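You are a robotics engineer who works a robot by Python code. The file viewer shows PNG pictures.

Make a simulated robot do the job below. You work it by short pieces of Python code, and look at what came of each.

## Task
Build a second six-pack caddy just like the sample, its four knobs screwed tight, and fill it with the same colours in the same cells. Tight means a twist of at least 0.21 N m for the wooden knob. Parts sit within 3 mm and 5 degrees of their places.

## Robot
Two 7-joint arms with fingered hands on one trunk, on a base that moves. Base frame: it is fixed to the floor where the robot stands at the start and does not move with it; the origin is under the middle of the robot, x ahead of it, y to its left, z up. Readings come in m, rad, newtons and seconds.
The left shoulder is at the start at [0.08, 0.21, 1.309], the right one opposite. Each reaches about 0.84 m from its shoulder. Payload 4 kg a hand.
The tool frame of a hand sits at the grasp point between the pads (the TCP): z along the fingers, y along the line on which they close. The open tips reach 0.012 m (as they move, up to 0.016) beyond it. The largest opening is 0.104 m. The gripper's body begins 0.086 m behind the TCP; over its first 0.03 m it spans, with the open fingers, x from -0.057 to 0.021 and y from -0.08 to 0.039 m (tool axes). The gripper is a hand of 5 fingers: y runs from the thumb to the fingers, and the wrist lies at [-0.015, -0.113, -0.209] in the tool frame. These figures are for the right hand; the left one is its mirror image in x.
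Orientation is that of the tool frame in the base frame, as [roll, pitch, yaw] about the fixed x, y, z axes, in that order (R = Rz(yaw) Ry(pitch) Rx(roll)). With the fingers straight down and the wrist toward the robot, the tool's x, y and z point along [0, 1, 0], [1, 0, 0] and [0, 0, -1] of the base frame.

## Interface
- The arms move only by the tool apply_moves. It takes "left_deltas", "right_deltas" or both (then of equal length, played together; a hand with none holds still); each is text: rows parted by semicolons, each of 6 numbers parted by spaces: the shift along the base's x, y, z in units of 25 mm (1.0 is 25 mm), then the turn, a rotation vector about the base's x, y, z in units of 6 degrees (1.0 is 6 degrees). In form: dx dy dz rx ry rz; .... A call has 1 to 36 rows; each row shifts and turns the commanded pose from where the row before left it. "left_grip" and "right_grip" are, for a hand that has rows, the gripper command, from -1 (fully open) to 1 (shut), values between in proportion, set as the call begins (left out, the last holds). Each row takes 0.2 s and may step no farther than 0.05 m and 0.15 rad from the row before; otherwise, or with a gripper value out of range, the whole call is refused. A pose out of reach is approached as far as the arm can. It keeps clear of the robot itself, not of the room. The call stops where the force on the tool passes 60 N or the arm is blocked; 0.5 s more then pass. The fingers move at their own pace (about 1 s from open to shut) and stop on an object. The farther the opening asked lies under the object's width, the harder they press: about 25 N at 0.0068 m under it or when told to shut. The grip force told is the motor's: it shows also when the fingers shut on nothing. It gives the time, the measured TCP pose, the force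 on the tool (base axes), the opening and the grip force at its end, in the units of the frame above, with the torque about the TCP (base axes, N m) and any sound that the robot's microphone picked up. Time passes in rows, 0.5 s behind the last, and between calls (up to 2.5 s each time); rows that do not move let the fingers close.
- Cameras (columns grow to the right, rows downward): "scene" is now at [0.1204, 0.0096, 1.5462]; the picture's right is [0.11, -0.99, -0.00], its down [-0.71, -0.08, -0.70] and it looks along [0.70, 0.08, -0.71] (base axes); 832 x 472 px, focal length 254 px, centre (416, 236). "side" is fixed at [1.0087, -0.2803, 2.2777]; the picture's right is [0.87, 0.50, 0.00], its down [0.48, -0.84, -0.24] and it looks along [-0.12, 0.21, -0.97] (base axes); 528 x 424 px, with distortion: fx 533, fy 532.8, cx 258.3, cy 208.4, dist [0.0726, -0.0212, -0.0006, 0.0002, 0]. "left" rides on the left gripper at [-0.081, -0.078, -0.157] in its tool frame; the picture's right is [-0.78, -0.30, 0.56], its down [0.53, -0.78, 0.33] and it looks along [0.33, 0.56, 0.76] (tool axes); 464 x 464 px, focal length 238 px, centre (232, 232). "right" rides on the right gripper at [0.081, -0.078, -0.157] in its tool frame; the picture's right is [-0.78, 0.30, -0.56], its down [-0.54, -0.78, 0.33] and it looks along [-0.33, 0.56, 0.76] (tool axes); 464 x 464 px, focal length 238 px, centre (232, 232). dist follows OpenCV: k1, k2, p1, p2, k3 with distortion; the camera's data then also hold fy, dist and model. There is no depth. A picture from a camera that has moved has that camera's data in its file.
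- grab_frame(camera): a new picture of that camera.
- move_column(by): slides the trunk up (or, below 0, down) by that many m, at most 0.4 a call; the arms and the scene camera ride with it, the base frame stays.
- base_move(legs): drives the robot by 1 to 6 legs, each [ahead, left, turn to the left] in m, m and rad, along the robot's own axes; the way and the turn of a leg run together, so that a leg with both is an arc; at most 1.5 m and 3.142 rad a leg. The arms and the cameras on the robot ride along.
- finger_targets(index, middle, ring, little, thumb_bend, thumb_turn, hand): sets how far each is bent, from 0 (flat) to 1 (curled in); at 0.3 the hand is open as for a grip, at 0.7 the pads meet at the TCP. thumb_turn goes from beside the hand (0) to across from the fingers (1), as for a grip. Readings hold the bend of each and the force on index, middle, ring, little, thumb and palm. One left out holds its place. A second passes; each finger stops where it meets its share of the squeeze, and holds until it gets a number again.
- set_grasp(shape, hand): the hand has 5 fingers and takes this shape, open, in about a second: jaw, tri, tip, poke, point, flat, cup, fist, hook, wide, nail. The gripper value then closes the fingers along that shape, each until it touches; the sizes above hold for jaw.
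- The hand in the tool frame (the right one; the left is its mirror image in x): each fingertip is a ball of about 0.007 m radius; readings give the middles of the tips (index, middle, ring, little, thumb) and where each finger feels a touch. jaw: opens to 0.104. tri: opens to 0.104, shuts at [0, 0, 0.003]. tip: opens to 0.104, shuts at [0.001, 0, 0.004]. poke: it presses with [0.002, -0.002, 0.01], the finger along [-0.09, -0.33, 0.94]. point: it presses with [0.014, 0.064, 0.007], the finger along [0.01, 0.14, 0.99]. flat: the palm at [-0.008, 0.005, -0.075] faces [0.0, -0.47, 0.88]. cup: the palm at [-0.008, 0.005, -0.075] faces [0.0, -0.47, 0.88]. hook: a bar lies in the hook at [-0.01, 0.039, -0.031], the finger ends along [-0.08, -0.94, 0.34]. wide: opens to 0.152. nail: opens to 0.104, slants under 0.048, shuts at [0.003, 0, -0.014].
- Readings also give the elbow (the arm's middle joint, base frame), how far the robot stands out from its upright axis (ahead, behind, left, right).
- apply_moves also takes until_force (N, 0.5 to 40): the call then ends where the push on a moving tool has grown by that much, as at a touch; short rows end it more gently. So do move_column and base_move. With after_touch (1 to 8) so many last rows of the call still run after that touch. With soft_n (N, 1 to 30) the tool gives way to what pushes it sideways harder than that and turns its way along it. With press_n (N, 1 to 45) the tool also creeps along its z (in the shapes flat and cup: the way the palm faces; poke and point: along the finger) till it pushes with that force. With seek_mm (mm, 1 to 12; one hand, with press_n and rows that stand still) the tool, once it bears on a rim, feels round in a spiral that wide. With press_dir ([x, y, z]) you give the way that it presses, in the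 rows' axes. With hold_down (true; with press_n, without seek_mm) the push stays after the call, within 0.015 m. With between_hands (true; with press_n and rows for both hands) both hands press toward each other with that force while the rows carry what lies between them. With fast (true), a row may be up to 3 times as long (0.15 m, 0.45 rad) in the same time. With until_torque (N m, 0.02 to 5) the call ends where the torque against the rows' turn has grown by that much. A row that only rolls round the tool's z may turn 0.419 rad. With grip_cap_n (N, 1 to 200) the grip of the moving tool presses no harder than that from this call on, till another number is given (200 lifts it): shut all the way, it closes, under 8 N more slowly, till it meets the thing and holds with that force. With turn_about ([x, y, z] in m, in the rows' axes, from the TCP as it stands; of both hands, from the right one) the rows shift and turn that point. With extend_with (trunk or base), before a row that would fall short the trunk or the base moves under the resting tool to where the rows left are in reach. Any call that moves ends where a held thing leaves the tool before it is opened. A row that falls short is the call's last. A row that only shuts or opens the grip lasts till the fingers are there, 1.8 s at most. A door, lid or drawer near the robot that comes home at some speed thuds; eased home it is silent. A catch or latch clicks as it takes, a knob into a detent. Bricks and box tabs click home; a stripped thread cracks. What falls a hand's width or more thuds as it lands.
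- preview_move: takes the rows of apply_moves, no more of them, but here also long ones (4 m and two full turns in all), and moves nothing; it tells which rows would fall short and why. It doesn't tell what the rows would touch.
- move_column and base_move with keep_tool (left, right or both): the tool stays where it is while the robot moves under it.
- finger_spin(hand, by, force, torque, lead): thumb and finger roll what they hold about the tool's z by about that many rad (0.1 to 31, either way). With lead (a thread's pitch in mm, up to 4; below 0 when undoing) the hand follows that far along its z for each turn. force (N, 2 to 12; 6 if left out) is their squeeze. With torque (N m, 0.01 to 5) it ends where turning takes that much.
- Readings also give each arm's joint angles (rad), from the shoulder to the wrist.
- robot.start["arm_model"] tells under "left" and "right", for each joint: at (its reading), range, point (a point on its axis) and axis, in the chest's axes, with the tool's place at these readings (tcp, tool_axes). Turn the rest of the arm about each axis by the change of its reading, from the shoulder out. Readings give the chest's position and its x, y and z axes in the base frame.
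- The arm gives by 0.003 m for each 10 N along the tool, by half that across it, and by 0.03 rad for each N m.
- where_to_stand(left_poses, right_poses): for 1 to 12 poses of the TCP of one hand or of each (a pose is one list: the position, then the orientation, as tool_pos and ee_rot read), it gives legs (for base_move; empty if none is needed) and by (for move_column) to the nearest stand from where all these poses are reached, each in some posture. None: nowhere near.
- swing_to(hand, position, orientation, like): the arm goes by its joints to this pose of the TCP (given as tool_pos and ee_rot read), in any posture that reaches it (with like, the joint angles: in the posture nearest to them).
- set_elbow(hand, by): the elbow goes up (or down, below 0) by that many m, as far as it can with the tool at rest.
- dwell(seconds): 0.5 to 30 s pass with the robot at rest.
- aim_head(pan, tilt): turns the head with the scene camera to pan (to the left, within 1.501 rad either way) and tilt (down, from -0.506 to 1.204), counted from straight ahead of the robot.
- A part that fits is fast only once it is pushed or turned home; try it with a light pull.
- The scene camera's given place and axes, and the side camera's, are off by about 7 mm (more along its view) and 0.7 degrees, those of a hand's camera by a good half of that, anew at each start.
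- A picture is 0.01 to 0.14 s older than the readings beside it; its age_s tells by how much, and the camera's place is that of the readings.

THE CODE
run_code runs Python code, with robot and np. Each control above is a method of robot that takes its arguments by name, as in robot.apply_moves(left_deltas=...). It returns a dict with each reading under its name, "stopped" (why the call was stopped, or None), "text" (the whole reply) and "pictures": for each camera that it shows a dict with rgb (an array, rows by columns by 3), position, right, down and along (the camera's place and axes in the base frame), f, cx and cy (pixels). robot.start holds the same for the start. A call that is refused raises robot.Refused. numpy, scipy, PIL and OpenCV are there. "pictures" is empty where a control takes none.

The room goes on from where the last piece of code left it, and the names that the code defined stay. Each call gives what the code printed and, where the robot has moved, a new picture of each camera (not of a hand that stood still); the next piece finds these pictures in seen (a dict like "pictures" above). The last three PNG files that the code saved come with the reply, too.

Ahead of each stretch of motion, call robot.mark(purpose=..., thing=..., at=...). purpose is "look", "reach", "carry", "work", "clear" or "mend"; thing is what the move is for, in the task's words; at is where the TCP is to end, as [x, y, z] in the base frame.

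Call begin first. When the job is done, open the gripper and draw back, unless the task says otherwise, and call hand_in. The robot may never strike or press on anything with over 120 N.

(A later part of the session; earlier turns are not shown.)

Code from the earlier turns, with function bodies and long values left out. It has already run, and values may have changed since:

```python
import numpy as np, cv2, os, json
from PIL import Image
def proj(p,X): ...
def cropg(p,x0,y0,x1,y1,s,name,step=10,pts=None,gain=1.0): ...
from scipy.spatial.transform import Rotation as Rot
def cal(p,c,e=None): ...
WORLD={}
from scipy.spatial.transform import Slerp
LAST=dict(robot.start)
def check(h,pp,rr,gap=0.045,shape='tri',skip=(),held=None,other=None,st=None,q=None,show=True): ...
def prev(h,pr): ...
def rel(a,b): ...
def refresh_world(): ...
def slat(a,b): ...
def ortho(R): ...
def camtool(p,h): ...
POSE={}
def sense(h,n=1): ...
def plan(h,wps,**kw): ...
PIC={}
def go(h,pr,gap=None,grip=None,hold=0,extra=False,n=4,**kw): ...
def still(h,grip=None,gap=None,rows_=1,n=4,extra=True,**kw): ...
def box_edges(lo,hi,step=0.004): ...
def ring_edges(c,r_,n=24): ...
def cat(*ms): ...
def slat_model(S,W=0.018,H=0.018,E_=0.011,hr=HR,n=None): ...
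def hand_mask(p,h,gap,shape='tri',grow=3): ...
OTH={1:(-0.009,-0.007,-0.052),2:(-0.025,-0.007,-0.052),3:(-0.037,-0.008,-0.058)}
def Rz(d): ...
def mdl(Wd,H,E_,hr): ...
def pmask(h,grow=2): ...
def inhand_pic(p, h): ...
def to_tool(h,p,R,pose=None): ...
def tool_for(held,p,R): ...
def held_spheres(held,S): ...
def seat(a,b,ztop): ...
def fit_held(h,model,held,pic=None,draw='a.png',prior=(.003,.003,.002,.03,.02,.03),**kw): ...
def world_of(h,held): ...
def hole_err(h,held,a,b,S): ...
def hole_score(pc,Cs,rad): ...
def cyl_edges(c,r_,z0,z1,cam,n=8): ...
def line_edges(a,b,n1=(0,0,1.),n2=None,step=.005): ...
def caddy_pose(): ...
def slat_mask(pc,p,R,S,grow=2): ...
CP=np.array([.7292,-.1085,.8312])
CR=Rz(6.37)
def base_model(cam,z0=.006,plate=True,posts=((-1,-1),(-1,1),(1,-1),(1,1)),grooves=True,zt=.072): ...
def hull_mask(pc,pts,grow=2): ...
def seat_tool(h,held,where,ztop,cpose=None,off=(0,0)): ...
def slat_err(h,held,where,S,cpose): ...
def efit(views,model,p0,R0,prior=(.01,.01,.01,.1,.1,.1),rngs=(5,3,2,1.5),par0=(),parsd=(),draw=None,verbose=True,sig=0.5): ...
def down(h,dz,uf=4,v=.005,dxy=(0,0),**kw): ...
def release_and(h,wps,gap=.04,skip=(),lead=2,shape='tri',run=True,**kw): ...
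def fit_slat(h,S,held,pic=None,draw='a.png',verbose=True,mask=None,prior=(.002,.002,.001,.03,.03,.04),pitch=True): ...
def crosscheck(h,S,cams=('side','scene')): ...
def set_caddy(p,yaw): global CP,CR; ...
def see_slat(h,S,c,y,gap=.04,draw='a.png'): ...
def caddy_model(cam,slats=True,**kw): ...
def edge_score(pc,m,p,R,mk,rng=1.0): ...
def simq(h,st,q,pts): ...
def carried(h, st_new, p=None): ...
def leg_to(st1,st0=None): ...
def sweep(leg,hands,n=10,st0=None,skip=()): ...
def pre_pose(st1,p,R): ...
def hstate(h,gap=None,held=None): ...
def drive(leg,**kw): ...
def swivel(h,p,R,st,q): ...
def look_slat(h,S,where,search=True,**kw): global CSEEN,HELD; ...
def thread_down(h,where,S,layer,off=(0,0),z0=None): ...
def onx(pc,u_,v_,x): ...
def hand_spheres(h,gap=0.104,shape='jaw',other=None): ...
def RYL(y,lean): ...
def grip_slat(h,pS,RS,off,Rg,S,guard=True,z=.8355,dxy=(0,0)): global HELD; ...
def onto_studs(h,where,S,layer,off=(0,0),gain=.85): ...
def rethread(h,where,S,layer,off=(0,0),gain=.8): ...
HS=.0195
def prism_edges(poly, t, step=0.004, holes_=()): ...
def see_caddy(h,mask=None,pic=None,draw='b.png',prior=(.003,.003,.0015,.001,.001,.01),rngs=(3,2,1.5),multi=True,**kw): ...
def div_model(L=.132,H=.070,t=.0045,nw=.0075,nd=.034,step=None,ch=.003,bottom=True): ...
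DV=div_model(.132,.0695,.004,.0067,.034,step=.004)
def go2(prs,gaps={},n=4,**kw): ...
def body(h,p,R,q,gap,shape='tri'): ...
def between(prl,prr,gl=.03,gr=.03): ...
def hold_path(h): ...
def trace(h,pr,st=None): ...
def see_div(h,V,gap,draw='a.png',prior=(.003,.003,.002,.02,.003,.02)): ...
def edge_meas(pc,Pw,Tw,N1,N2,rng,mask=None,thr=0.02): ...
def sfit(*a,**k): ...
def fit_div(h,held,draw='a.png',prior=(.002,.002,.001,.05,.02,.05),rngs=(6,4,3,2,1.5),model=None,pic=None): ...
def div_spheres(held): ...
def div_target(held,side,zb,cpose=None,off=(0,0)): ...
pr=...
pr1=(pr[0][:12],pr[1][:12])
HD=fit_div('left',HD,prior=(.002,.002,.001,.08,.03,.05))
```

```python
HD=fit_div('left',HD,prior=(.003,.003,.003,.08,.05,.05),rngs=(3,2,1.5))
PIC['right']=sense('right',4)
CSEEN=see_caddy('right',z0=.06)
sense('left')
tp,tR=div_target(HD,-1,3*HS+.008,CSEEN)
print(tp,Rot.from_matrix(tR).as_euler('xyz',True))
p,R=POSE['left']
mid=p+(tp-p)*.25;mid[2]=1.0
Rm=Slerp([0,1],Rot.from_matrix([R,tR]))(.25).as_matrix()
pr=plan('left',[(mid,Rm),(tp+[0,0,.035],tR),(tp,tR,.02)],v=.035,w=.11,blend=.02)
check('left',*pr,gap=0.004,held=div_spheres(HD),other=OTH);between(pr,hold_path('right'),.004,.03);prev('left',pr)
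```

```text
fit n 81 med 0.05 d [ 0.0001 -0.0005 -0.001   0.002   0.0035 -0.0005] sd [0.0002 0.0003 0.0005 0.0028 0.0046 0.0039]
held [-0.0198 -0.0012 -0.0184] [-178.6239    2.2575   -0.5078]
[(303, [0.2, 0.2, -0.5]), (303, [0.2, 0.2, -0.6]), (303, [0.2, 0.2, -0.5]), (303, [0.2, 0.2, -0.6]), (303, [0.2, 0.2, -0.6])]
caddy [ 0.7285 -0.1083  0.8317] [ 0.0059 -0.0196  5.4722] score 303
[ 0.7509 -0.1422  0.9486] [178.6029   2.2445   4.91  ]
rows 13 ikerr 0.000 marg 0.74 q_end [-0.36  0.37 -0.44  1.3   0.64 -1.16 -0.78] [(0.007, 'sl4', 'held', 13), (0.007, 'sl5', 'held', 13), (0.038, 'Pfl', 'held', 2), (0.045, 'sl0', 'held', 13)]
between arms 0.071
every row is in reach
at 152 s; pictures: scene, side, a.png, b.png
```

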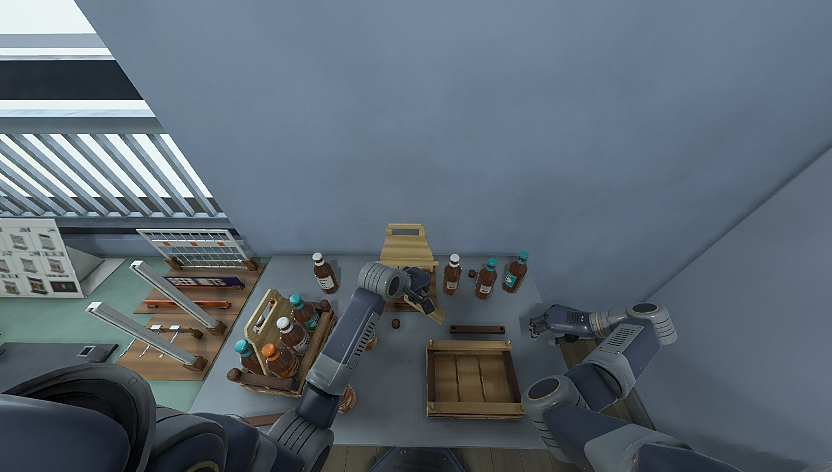

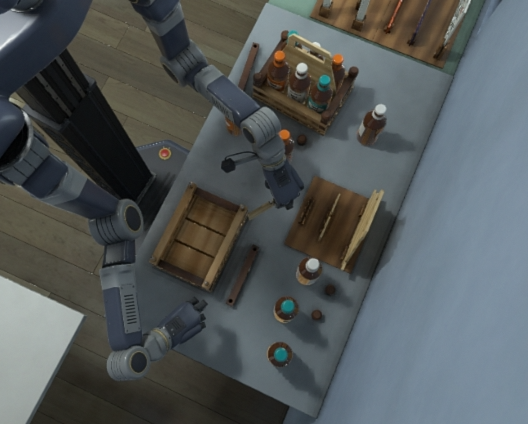

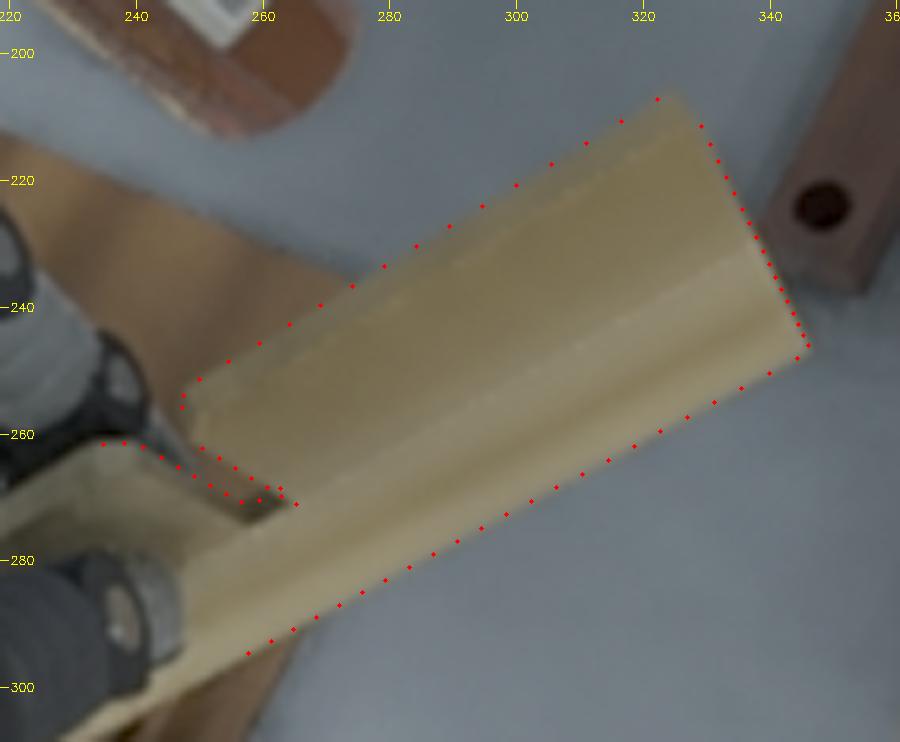

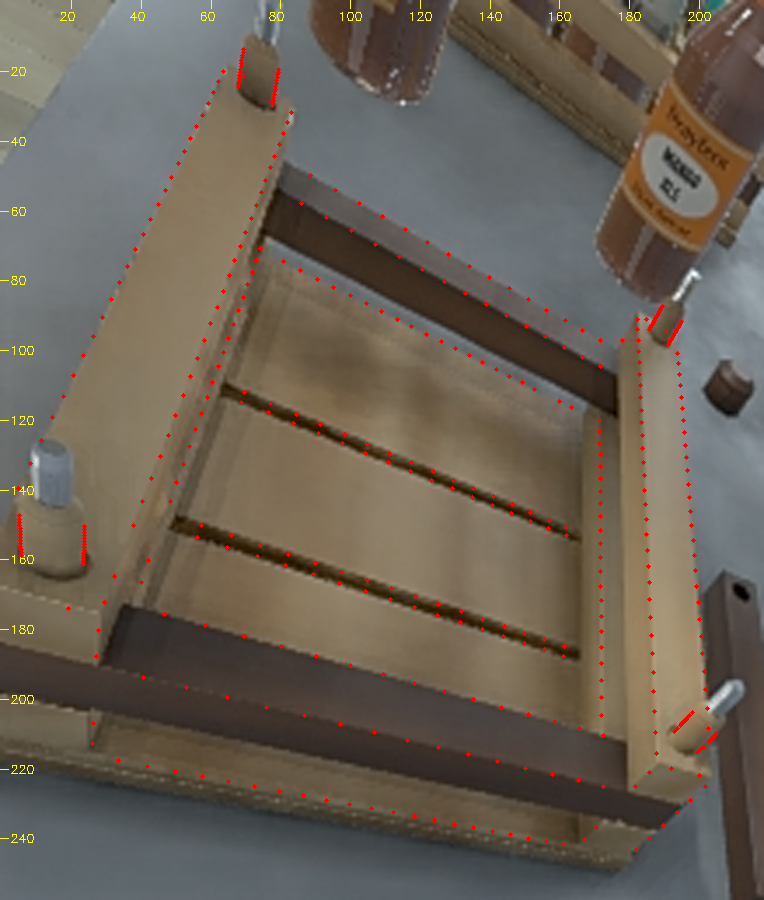

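```python
robot.mark(purpose='carry',thing='first divider',at=list(tp))
r=go('left',pr,extra=True)
HD=fit_div('left',HD,prior=(.002,.002,.002,.05,.04,.04),rngs=(4,3,2,1.5))
def div_err(h,held,side,cp):
    p,R=world_of(h,held);out=[]
    for x,z in((-.066,-.0695),(.066,-.0695),(-.066,0),(.066,0)):
        q=cp[1].T@(p+R@[x,0,z]-cp[0]);out.append([q[0]-x*np.sign(R[:,0]@cp[1][:,0]),q[1]-side*.034,q[2]])
    out=np.array(out)*1000;print('div err (bottom a,b; top a,b) mm\n',np.round(out,1));return out
e=div_err('left',HD,-1,CSEEN)
PIC['right']=sense('right',4)
Image.fromarray(cv2.resize(PIC['right']['rgb'],None,fx=2,fy=2,interpolation=cv2.INTER_CUBIC)).save('b.png')
```

```text
t 154.6 stop None left [ 0.7498 -0.1408  0.9489] yaw -84.85 z [-0.0377 -0.0271 -0.9989] F [-1.1, 0.0, -1.3] T [-0.02, -0.04, 0.0] gap 0.0 gf 25.5
  q [-0.353, 0.361, -0.438, 1.319, 0.635, -1.169, -0.777] elbow [0.5479, 0.1887, 1.1087] chest [0.3871, 0.0019, 1.399] ff [12.4, 11.6, 0.0, 0.0, 24.0, 0.0] tips [[-0.0093, 0.0044, 0.0045], [0.0079, 0.0048, 0.0038], [0.0245, -0.0044, -0.0647], [0.0374, -0.005, -0.0698], [-0.0005, -0.0074, 0.0022]]
  cam-pose [ 0.7494 -0.1413  0.9469] yaw -84.74 err mm [-1.4  0.9 -1.7] rot [-0.0008  0.0028  0.0051]
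fit n 78 med 0.05 d [-0.0001  0.0001  0.0008  0.0271  0.0171 -0.0394] sd [0.0001 0.0003 0.0005 0.0023 0.004  0.0034]
held [-0.02   -0.0013 -0.0192] [-177.0042    1.1916    1.7099]
div err (bottom a,b; top a,b) mm
 [[ -2.7   5.1  67. ]
 [ -2.8   0.6  64.3]
 [ -1.3   3.3 136.5]
 [ -1.4  -1.2 133.8]]
at 155 s; pictures: scene, left, side, a.png, b.png
```

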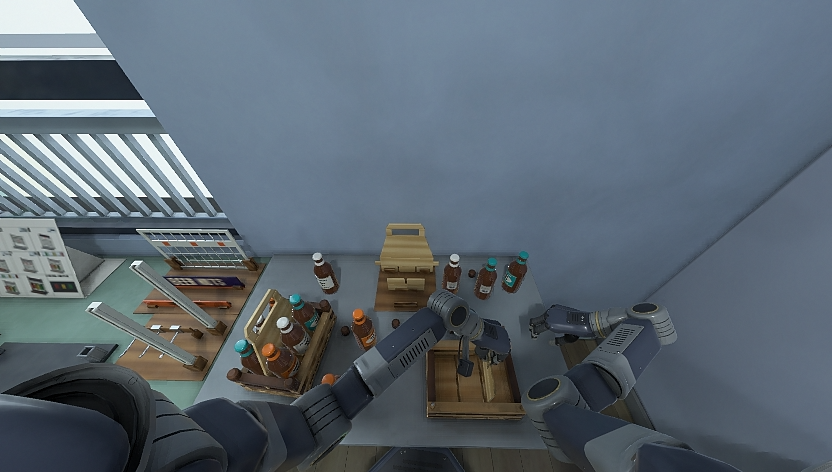

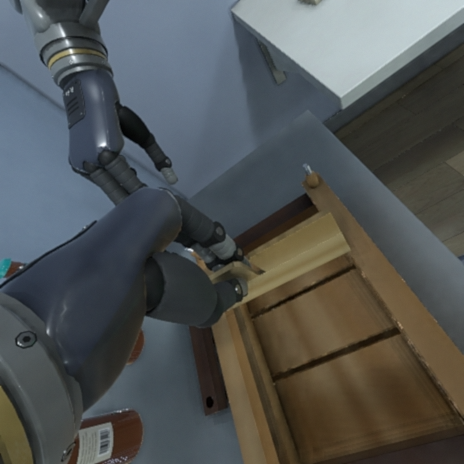

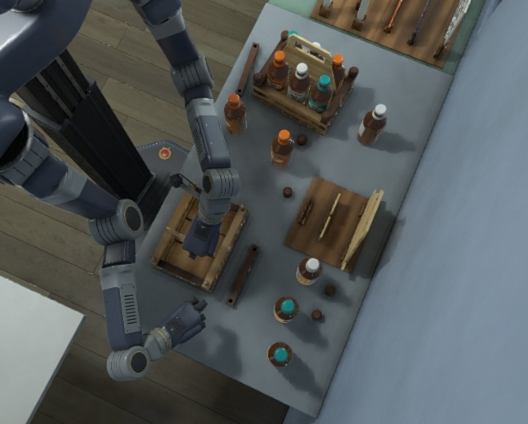

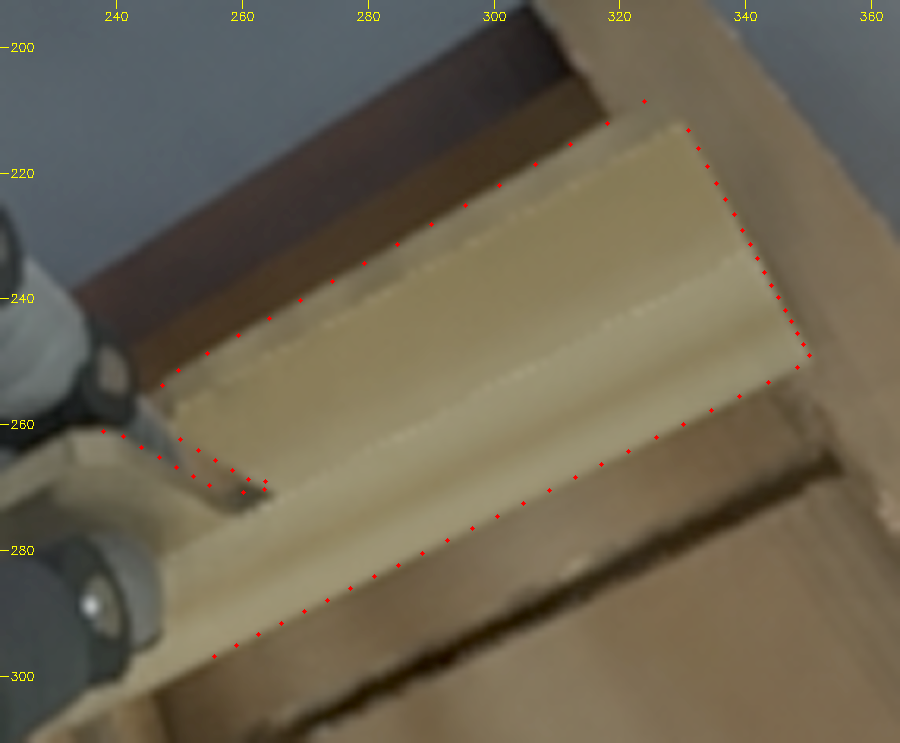

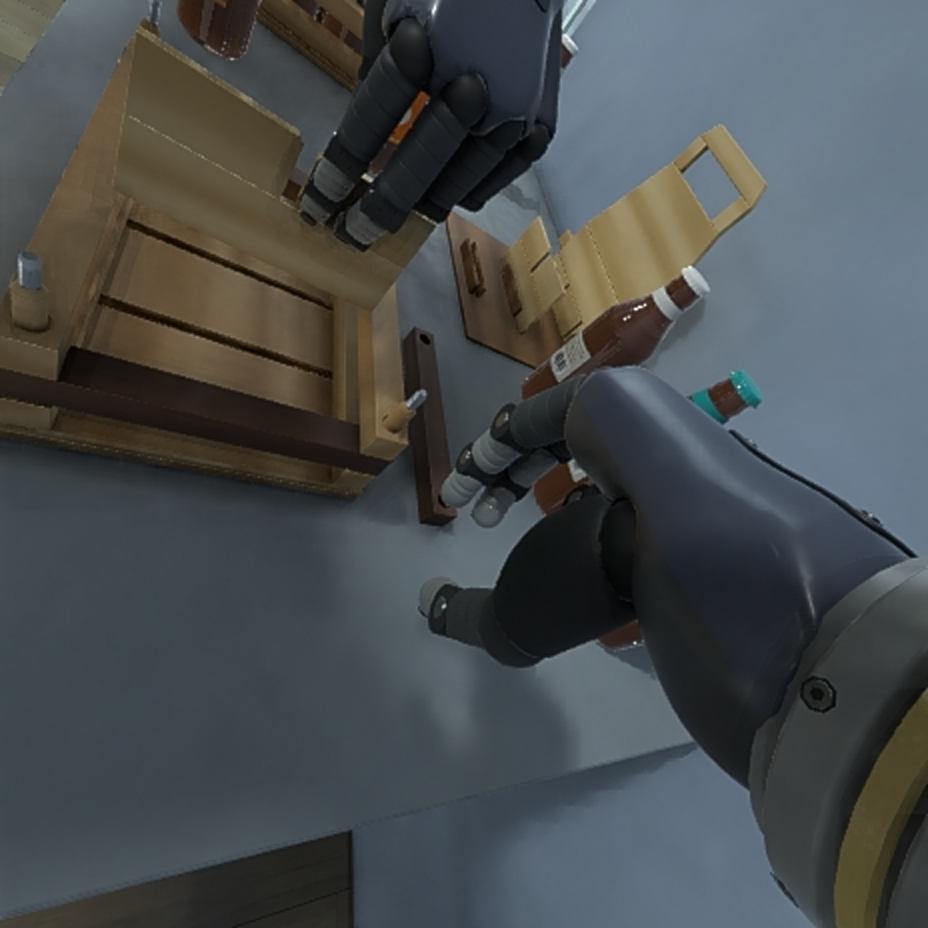

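```python
def fit_div2(held,prior=(.002,.002,.002,.04,.04,.04),rngs=(5,3,2,1.5),zmin=None,n=6):
    PIC['left']=sense('left',n);PIC['right']=sense('right',n)
    pl=cal(PIC['left'],'left');prr=cal(PIC['right'],'right')
    # mask of the left hand in the right view
    c,rr,nm=hand_spheres('left',.004,'tri',OTH);c=c@POSE['left'][1].T+POSE['left'][0];m=np.zeros((464,464),np.uint8)
    for q,r_ in zip(c,rr):
        uv=proj(prr,q[None])[0];d=(q-prr['position'])@prr['along']
        cv2.circle(m,(int(uv[0]),int(uv[1])),int(238*(r_+.002)/d*1.15)+1,1,-1)
    mk=(m>0)|pmask('right')
    p,R,_=sfit([(pl,pmask('left',3)),(prr,mk)],DV,*world_of('left',held),prior=prior,rngs=rngs,draw=['a.png','b.png'])
    hd=to_tool('left',p,R);print('held',hd[0],Rot.from_matrix(hd[1]).as_euler('xyz',True));return hd,mk
HD2,mk=fit_div2(HD)
e=div_err('left',HD2,-1,CSEEN)
p_,R_=world_of('left',HD)
p,R,_=sfit([(cal(PIC['right'],'right'),mk)],DV,p_,R_,prior=(.002,.002,.002,.04,.04,.04),draw=['c.png']);e=div_err('left',to_tool('left',p,R),-1,CSEEN)
```

```text
fit n 167 med 0.26 d [-0.0003  0.0001  0.0002  0.0029 -0.0122  0.0103] sd [0.0001 0.0001 0.0001 0.0021 0.0025 0.0023]
held [-0.0203 -0.0014 -0.0193] [-176.8515    1.9188    1.1577]
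div err (bottom a,b; top a,b) mm
 [[ -2.2   4.8  66.4]
 [ -2.2   1.6  65.3]
 [ -1.6   2.8 135.9]
 [ -1.7  -0.4 134.8]]
fit n 107 med 0.17 d [ 0.0009  0.0016 -0.0014  0.0287 -0.0007  0.0102] sd [0.0002 0.0005 0.0003 0.0058 0.0035 0.0066]
div err (bottom a,b; top a,b) mm
 [[ -1.7   8.1  65.7]
 [ -1.8   4.9  63.1]
 [ -0.4   4.2 135.1]
 [ -0.5   1.1 132.5]]
at 155 s; pictures: a.png, b.png, c.png
```

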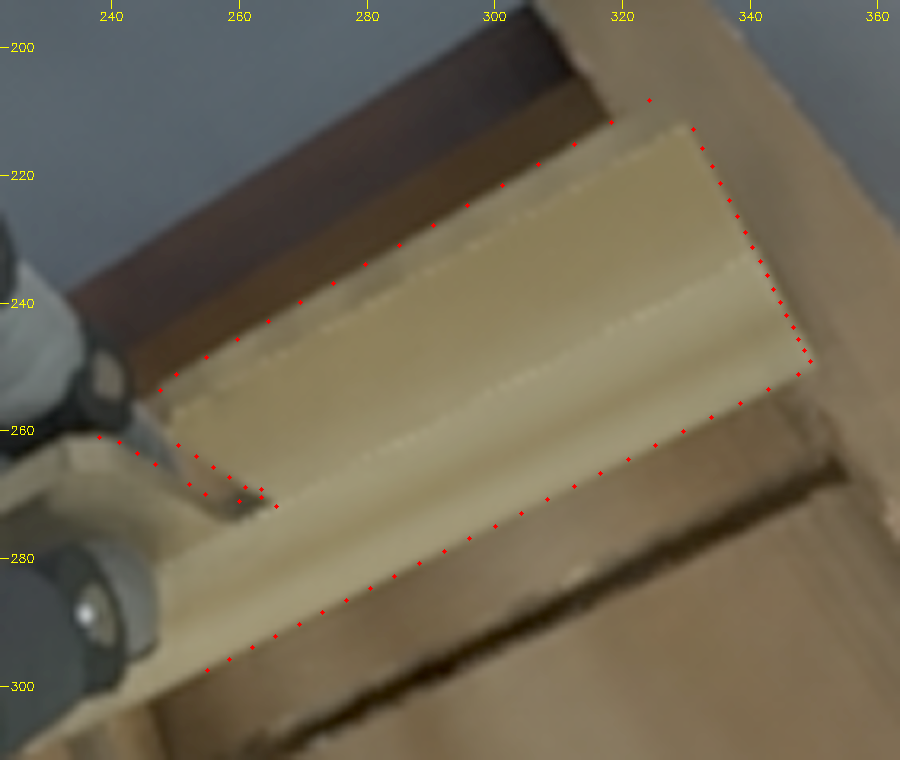

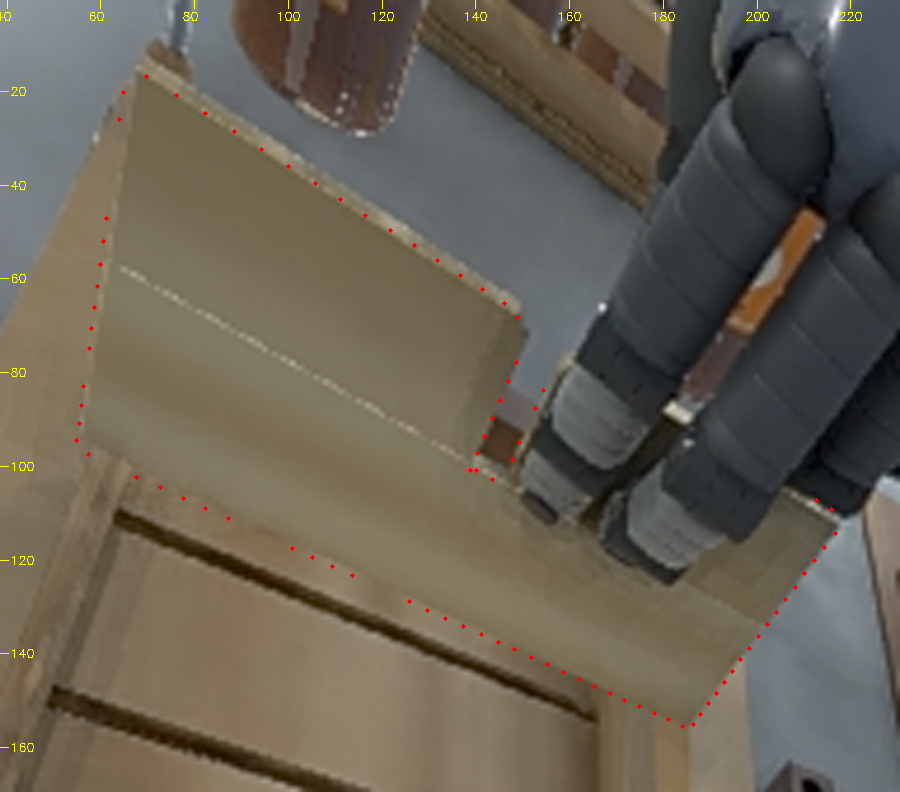

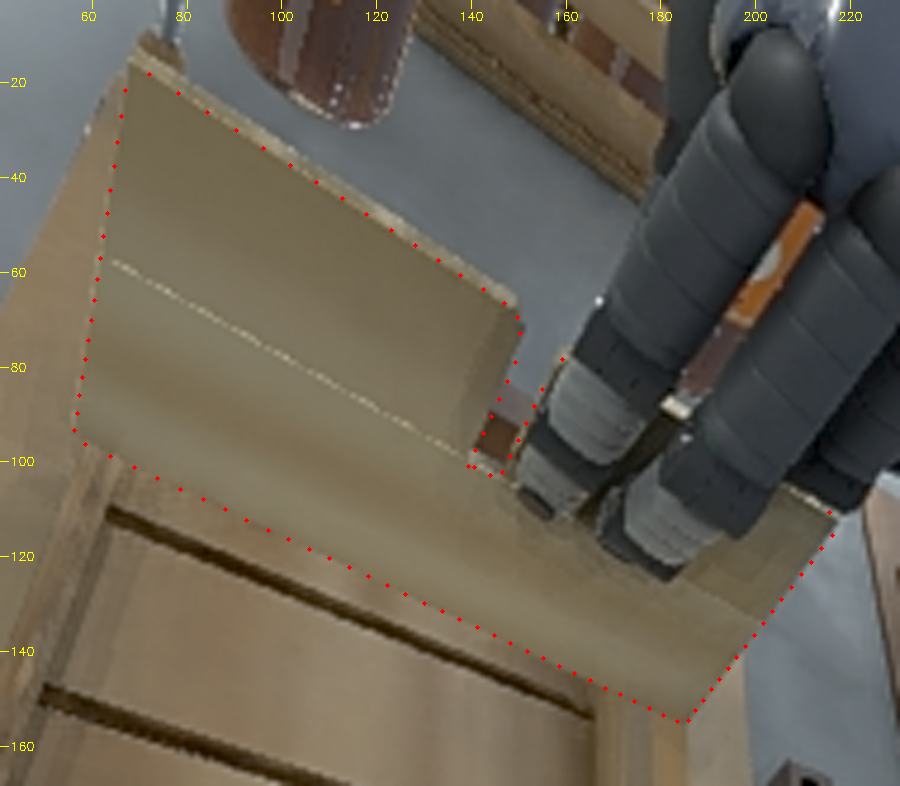

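```python
HD=HD2
robot.mark(purpose='carry',thing='first divider',at=[0.7516,-0.145,0.887])
tp,tR=div_target(HD,-1,3*HS+.004,CSEEN,off=(-.0001,0));tp2,_=div_target(HD,-1,.006,CSEEN)
print(tp-POSE['left'][0])
pr=plan('left',[(tp,tR,.002),(tp-[0,0,.008],tR,.004),(tp2,tR,.005)],w=.015,blend=.001,acc=1)
r=go('left',pr,until_force=3.5)
HD=fit_div('left',HD,prior=(.002,.002,.002,.04,.04,.04),rngs=(3,2,1.5));e=div_err('left',HD,-1,CSEEN)
PIC['right']=sense('right',4)
cropg(PIC['right'],0,0,260,260,3.5,'b.png',20,gain=1.3)
```

```text
[ 0.0019 -0.0011 -0.0031]
t 158.6 stop stopped in row 16 (left hand): the force on the tool changed by as much as was asked; the commanded pose now lies on the row's line, as far along as the tool got left [ 0.7526 -0.1425  0.8912] yaw -83.60 z [-0.0269 -0.0569 -0.998 ] F [2.7, 0.9, 2.1] T [0.02, 0.05, 0.03] gap 0.0 gf 25.6
  cam-pose [ 0.752  -0.1437  0.8916] yaw -83.57 err mm [ 0.5 -1.3  4.3] rot [ 0.0005  0.0016 -0.0036]
fit n 67 med 0.13 d [ 0.001   0.0015 -0.0008 -0.0067  0.0919 -0.0229] sd [0.0007 0.001  0.0016 0.0057 0.0165 0.0075]
held [-0.0192 -0.0029 -0.0186] [-177.2501   -3.4055    2.199 ]
div err (bottom a,b; top a,b) mm
 [[-4.7  1.6 16. ]
 [-5.3 -1.9  3.6]
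 [ 1.8  2.  85.2]
 [ 1.2 -1.6 72.8]]
at 159 s; pictures: scene, left, side, a.png, b.png
```

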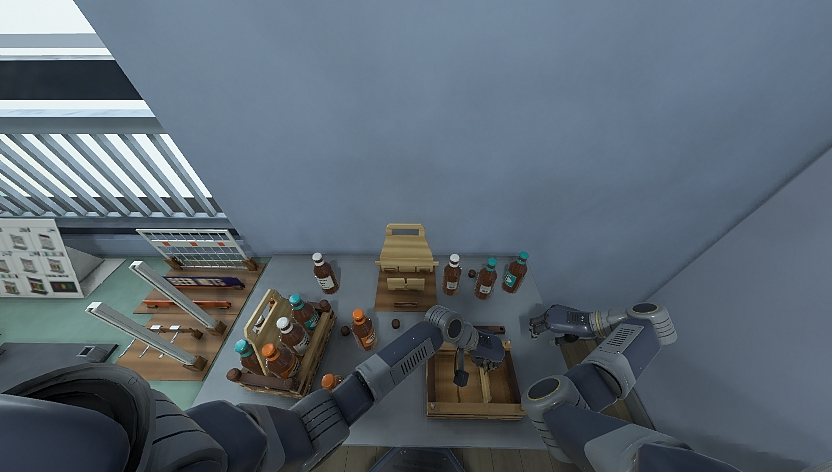

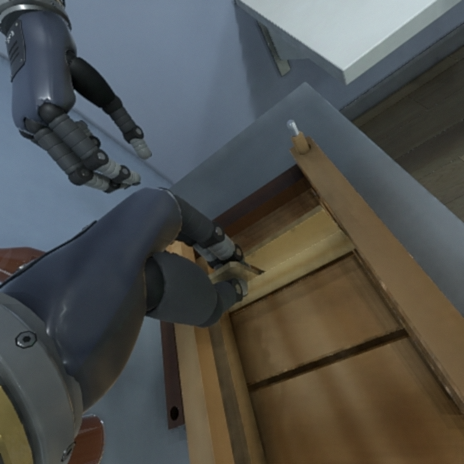

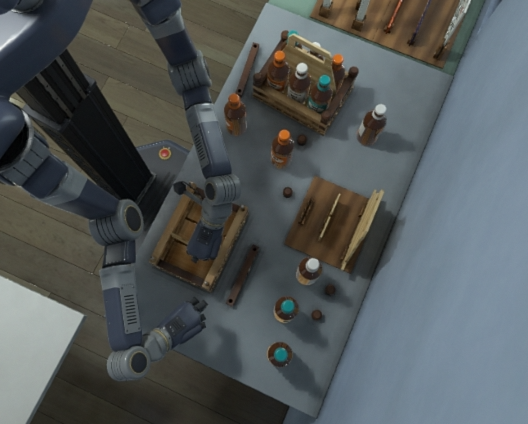

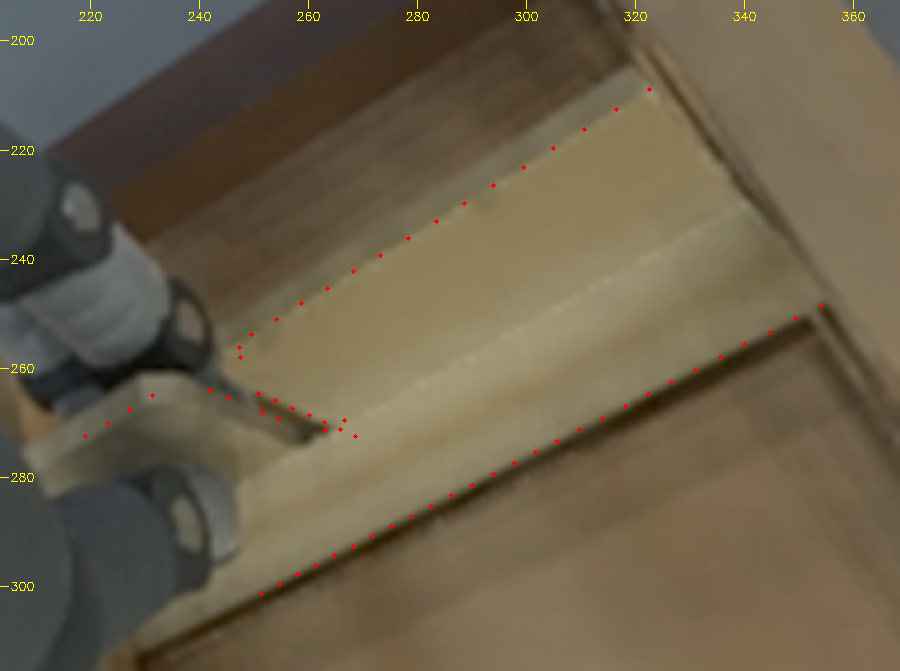

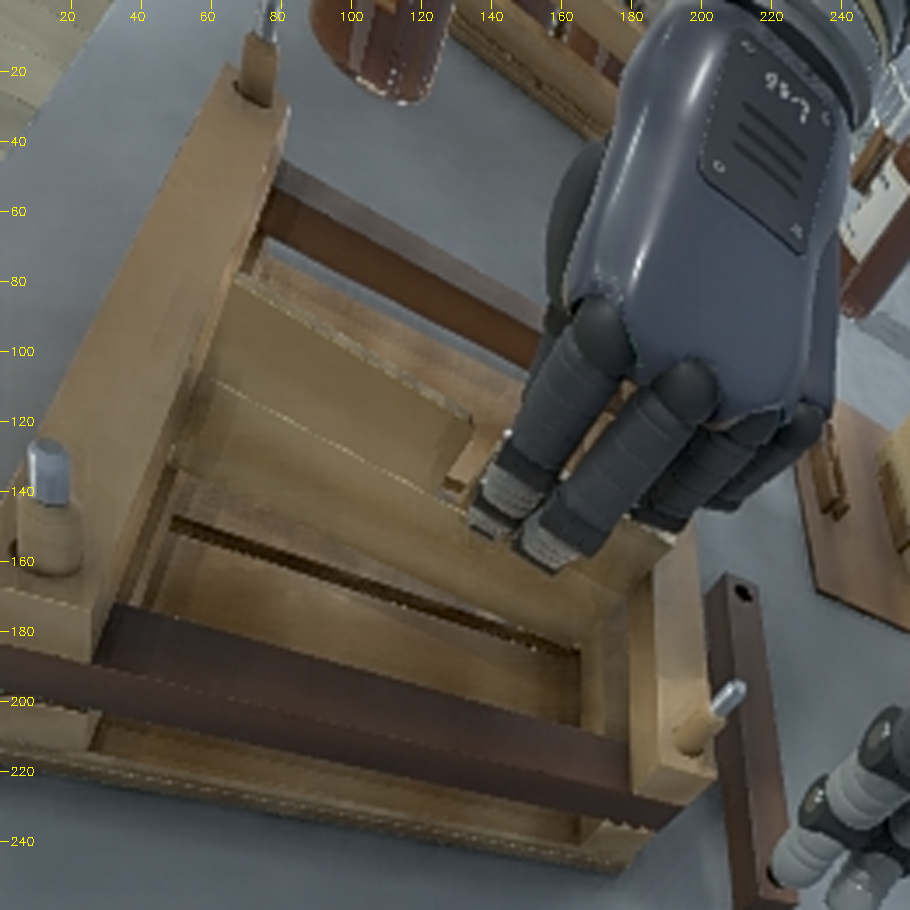

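```python
prr=cal(PIC['right'],'right');pl=cal(PIC['left'],'left')
CS2=see_caddy('right',z0=.06,multi=False,mask=mk,draw=None)
# manual points in the right view (crop 3.5x): near top corner, notch corners, bottom edge
p0,R0=world_of('left',HD)
for nm,x in dict(a_top=[-.066,0,0],a_bot=[-.066,0,-.0695],b_top=[.066,0,0],b_bot=[.066,0,-.0695]).items():
    X_=p0+R0@x;print(nm,CP[1]*0+CR.T@(X_-CP),proj(prr,X_[None])[0],proj(pl,X_[None])[0])
m=DV;Pw=m[0]@R0.T+p0
cropg(prr,30,60,210,210,5,'b.png',10,pts=proj(prr,Pw),gain=1.5)
cropg(pl,200,180,380,330,5,'a.png',10,pts=proj(pl,Pw),gain=1.5)
```

```text
caddy [ 0.7283 -0.1092  0.8326] [-0.0764  0.0344  5.5725] score 198
a_top [-0.064  -0.0319  0.0846] [61.9605 80.9075] [327.0729 209.5451]
a_bot [-0.0705 -0.0322  0.0154] [ 45.9402 135.8371] [355.1906 245.2283]
b_top [ 0.0674 -0.0354  0.0723] [190.8792 153.5399] [178.3163 300.3159]
b_bot [ 0.0609 -0.0357  0.0031] [162.512  185.5619] [230.8211 309.7596]
at 159 s; pictures: b.png, a.png
```

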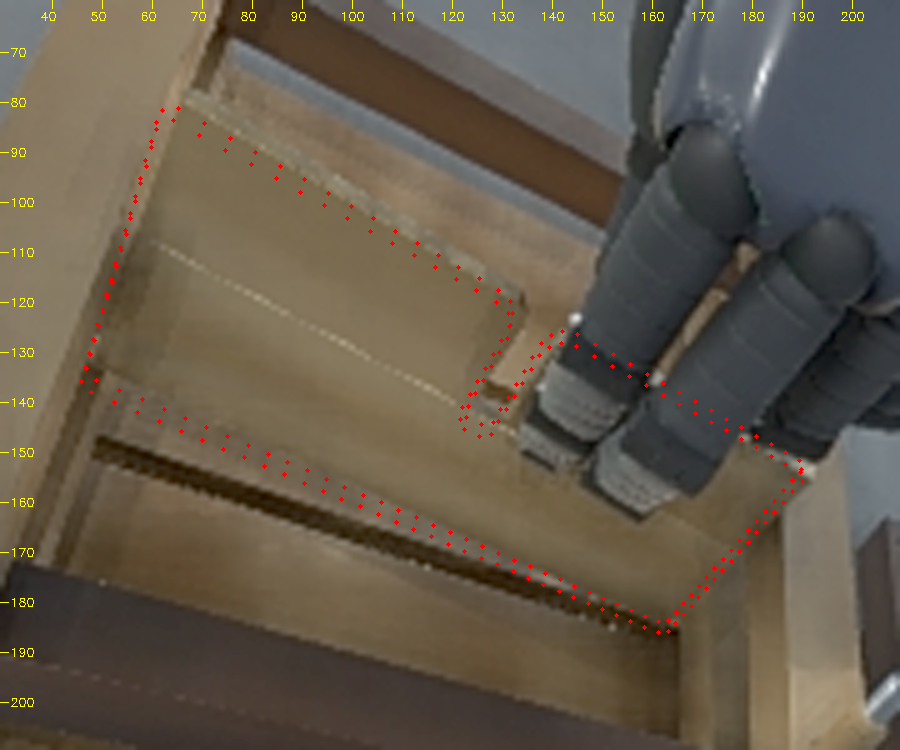

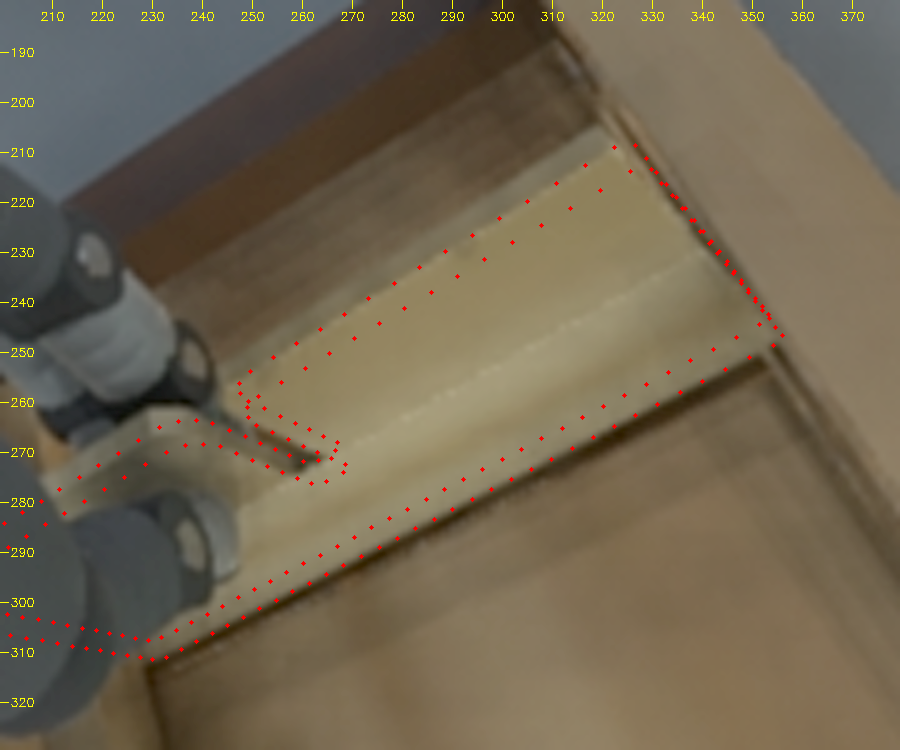

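```python
def lmask(prr):
    c,rr,nm=hand_spheres('left',.004,'tri',OTH);c=c@POSE['left'][1].T+POSE['left'][0];m=np.zeros((464,464),np.uint8)
    for q,r_ in zip(c,rr):
        uv=proj(prr,q[None])[0];d=(q-prr['position'])@prr['along']
        cv2.circle(m,(int(uv[0]),int(uv[1])),int(238*(r_+.002)/d*1.15)+1,1,-1)
    return (m>0)|pmask('right')
mk=lmask(prr)
Q=Rot.from_rotvec(CR[:,1]*np.radians(1.8)).as_matrix();piv=p0+R0@[.066,0,-.035]
p1=piv+Q@(p0-piv)+CR@[.001,0,.0005];R1=Q@R0
sel=~((DV[0][:,0]<-.065)&(DV[0][:,2]<-.012));DVn=[x[sel] for x in DV]
p,R,_=efit([(pl,pmask('left',3)),(prr,mk)],DVn,p1,R1,prior=(.002,.002,.002,.03,.03,.03),rngs=(3,2,1.5),draw=['a.png','b.png'])
HD=to_tool('left',p,R);print(HD[0],Rot.from_matrix(HD[1]).as_euler('xyz',True));e=div_err('left',HD,-1,CSEEN)
```

```text
fit n 193 med 0.18 d [-0.0009 -0.0016  0.0008  0.0433 -0.0052 -0.0116] sd [0.0001 0.0001 0.0001 0.0017 0.0025 0.0018]
[-0.0179 -0.0011 -0.0219] [-174.8705   -4.9501    2.7933]
div err (bottom a,b; top a,b) mm
 [[-4.7  3.8 21.2]
 [-5.8 -1.3  5.4]
 [ 3.5  1.1 90.2]
 [ 2.4 -3.9 74.4]]
at 159 s; pictures: a.png, b.png
```

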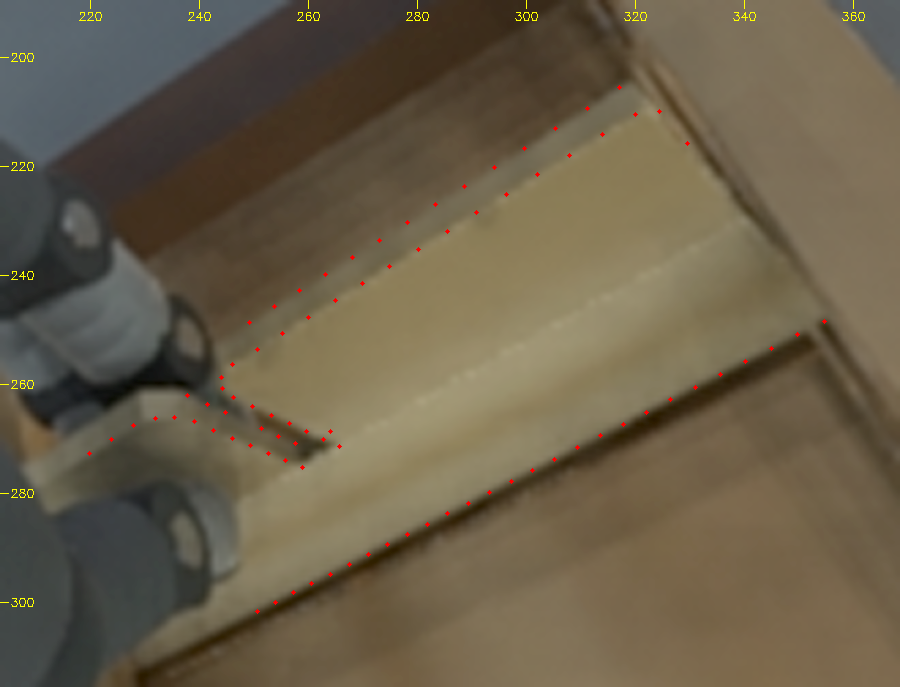

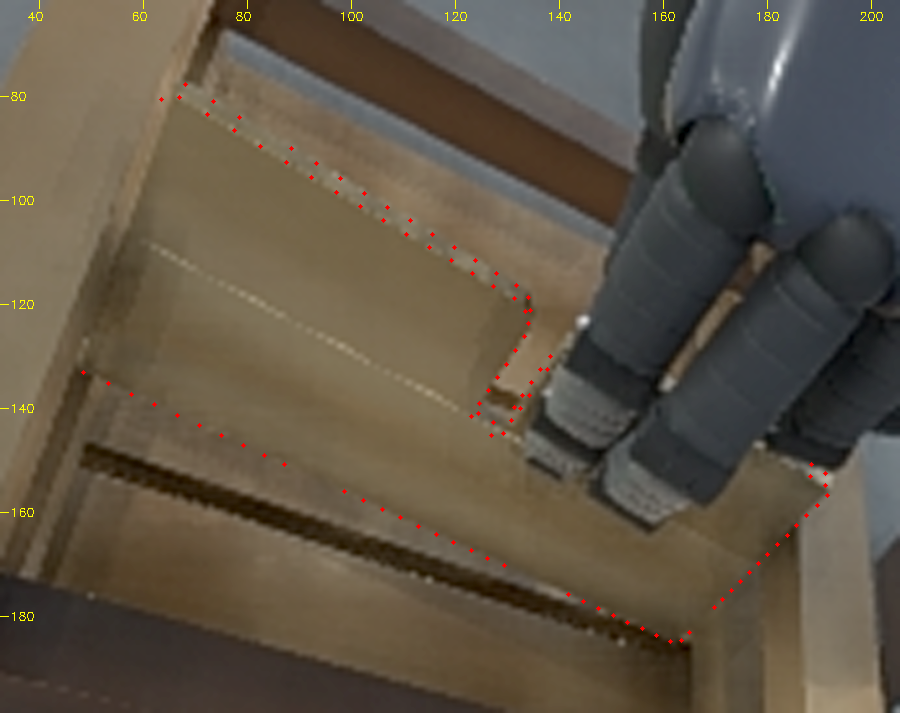

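```python
def div_corner(held,side,u,v,z,th,cp):
    Rc=Rz(np.degrees(np.arctan2(cp[1][1,0],cp[1][0,0])));R=Rc@Rot.from_euler('y',th,degrees=True).as_matrix()
    c=cp[0]+Rc@[-.066+u,side*.034+v,z];return tool_for(held,c-R@[-.066,0,-.0695],R)
robot.mark(purpose='mend',thing='first divider',at=[0.7516,-0.143,0.887])
a=div_corner(HD,-1,.0006,0,.0225,1.6,CSEEN);b=div_corner(HD,-1,.0006,0,.016,1.0,CSEEN);c=div_corner(HD,-1,.0003,0,.007,0,CSEEN)
print(a[0]-POSE['left'][0],Rot.from_matrix(a[1]).as_euler('xyz',True),c[0])
pr=plan('left',[(*a,.003),(*b,.003),(*c,.004)],w=.025,blend=.001,acc=1)
check('left',*pr,gap=.004,other=OTH)
r=go('left',pr,until_force=3.5)
def fit_div_in(held,prior=(.002,.002,.002,.03,.03,.03),rngs=(4,3,2,1.5),model=None,n=6):
    PIC['left']=sense('left',n);PIC['right']=sense('right',n);pl=cal(PIC['left'],'left');prr=cal(PIC['right'],'right')
    p,R,_=efit([(pl,pmask('left',3)),(prr,lmask(prr))],model or DVn,*world_of('left',held),prior=prior,rngs=rngs,draw=['a.png','b.png'])
    hd=to_tool('left',p,R);print('held',hd[0],Rot.from_matrix(hd[1]).as_euler('xyz',True));return hd
HD=fit_div_in(HD);e=div_err('left',HD,-1,CSEEN)
```

```text
[0.0015 0.0015 0.0096] [174.7081  -3.0764   8.7011] [ 0.7518 -0.1423  0.8881]
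rows 9 ikerr 0.000 marg 1.04 q_end [-0.36  0.25 -0.44  1.22  0.6  -0.85 -0.9 ] [(0.027, 'sl5', 'f1', 3), (0.042, 'sl1', 'f1', 9), (0.044, 'Pfr', 'f1', 1), (0.045, 'sl3', 'f0', 9)]
t 160.7 stop None left [ 0.7505 -0.141   0.8875] yaw -81.78 z [ 0.0952 -0.077  -0.9925] F [-1.3, -0.5, 0.5] T [0.01, 0.0, -0.01] gap 0.0 gf 25.9
  cam-pose [ 0.7509 -0.1417  0.8862] yaw -81.67 err mm [-1.   0.6 -1.8] rot [ 0.0012 -0.0007  0.0012]
fit n 203 med 0.21 d [-0.0007 -0.0004 -0.0007  0.0051 -0.0186  0.0088] sd [0.0001 0.0001 0.0001 0.0017 0.0024 0.0018]
held [-0.0186 -0.0008 -0.0212] [-174.5463   -3.8398    2.3873]
div err (bottom a,b; top a,b) mm
 [[ 0.1  0.   3.2]
 [ 0.   1.3  5.7]
 [-1.3 -0.4 72.7]
 [-1.3  0.9 75.2]]
at 161 s; pictures: scene, left, side, a.png, b.png
```

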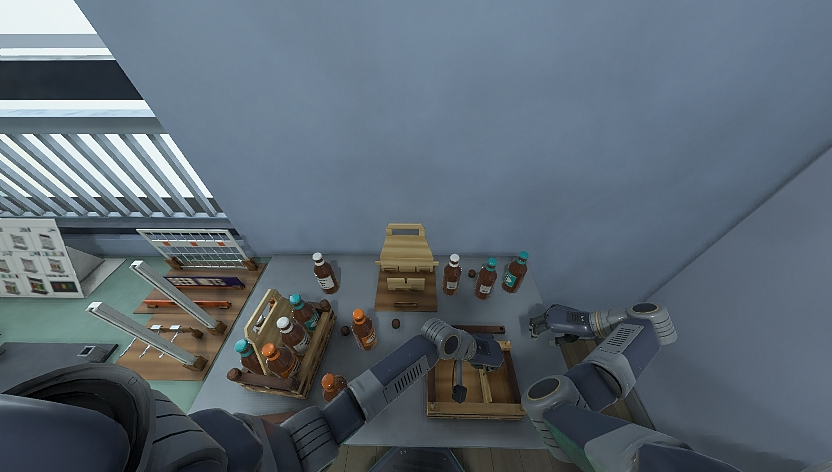

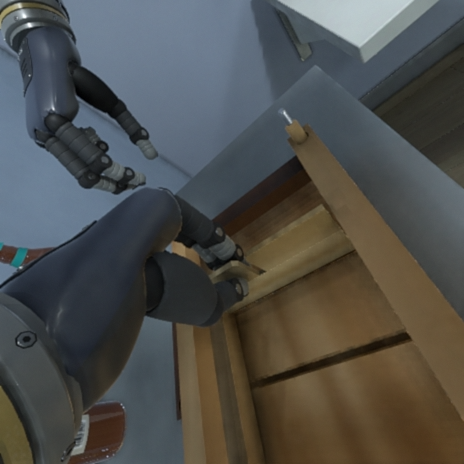

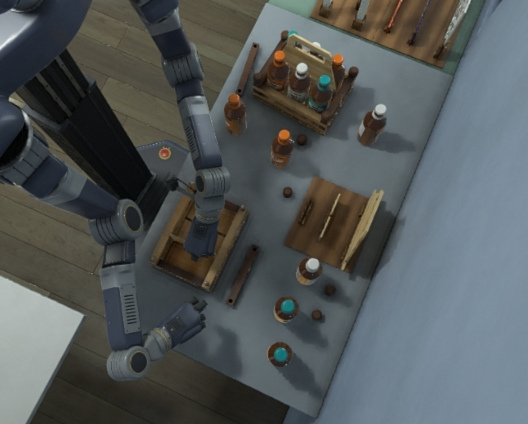

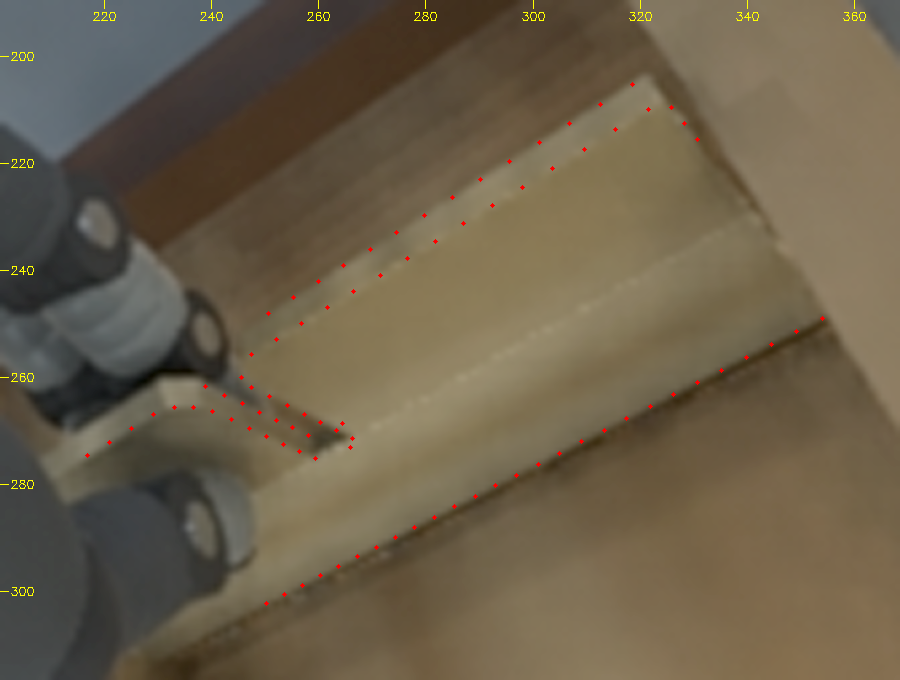

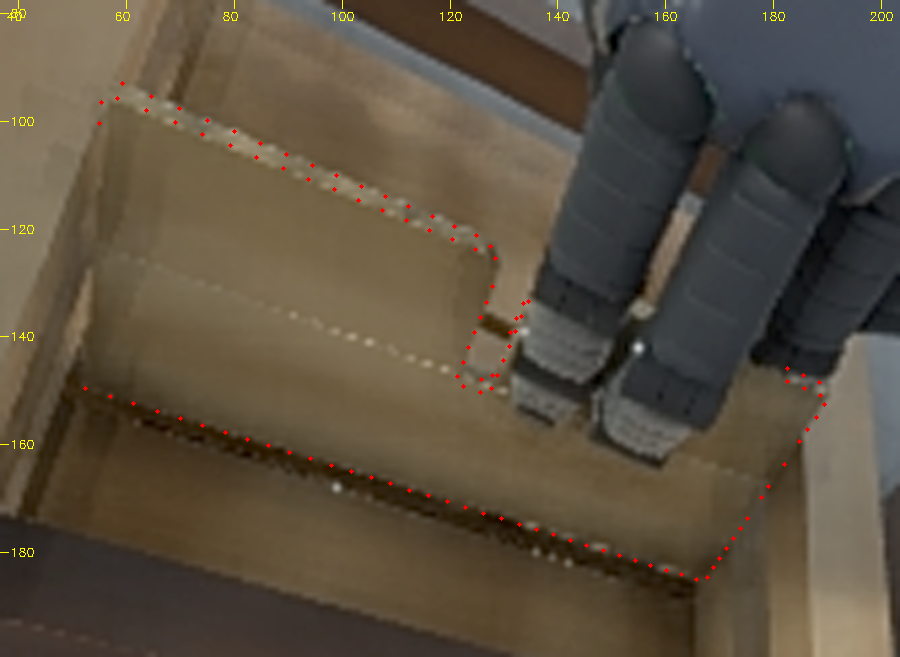

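```python
robot.mark(purpose='carry',thing='first divider',at=[0.7516,-0.1425,0.876])
a=div_corner(HD,-1,.0001,-.0002,.002,-.3,CSEEN);c=div_corner(HD,-1,.0001,-.0002,-.008,0,CSEEN)
print(a[0]-POSE['left'][0])
pr=plan('left',[(*a,.002),(*c,.003)],w=.012,blend=.001,acc=1)
r=go('left',pr,until_force=4)
HD=fit_div_in(HD);e=div_err('left',HD,-1,CSEEN)
```

```text
[ 0.0008 -0.0007 -0.0024]
t 162.2 stop stopped in row 5 (left hand): the force on the tool changed by as much as was asked; the commanded pose now lies on the row's line, as far along as the tool got left [ 0.7521 -0.1419  0.8818] yaw -82.09 z [ 0.0817 -0.0916 -0.9924] F [0.2, -0.4, 0.0] T [0.03, -0.03, 0.02] gap 0.0 gf 25.0
  cam-pose [ 0.7521 -0.1433  0.8829] yaw -82.11 err mm [ 0.2 -0.9  9.5] rot [-0.0015 -0.006   0.001 ]
fit n 158 med 0.18 d [ 0.0005  0.0004 -0.0023 -0.0011  0.0071  0.0006] sd [0.0002 0.0003 0.0002 0.004  0.0042 0.0032]
held [-0.0182 -0.0014 -0.0189] [-174.6044   -4.239     2.3121]
div err (bottom a,b; top a,b) mm
 [[ 0.6 -1.  -0.8]
 [ 0.6 -0.8 -1. ]
 [ 0.7 -0.8 68.7]
 [ 0.7 -0.6 68.5]]
at 162 s; pictures: scene, left, side, a.png, b.png
```

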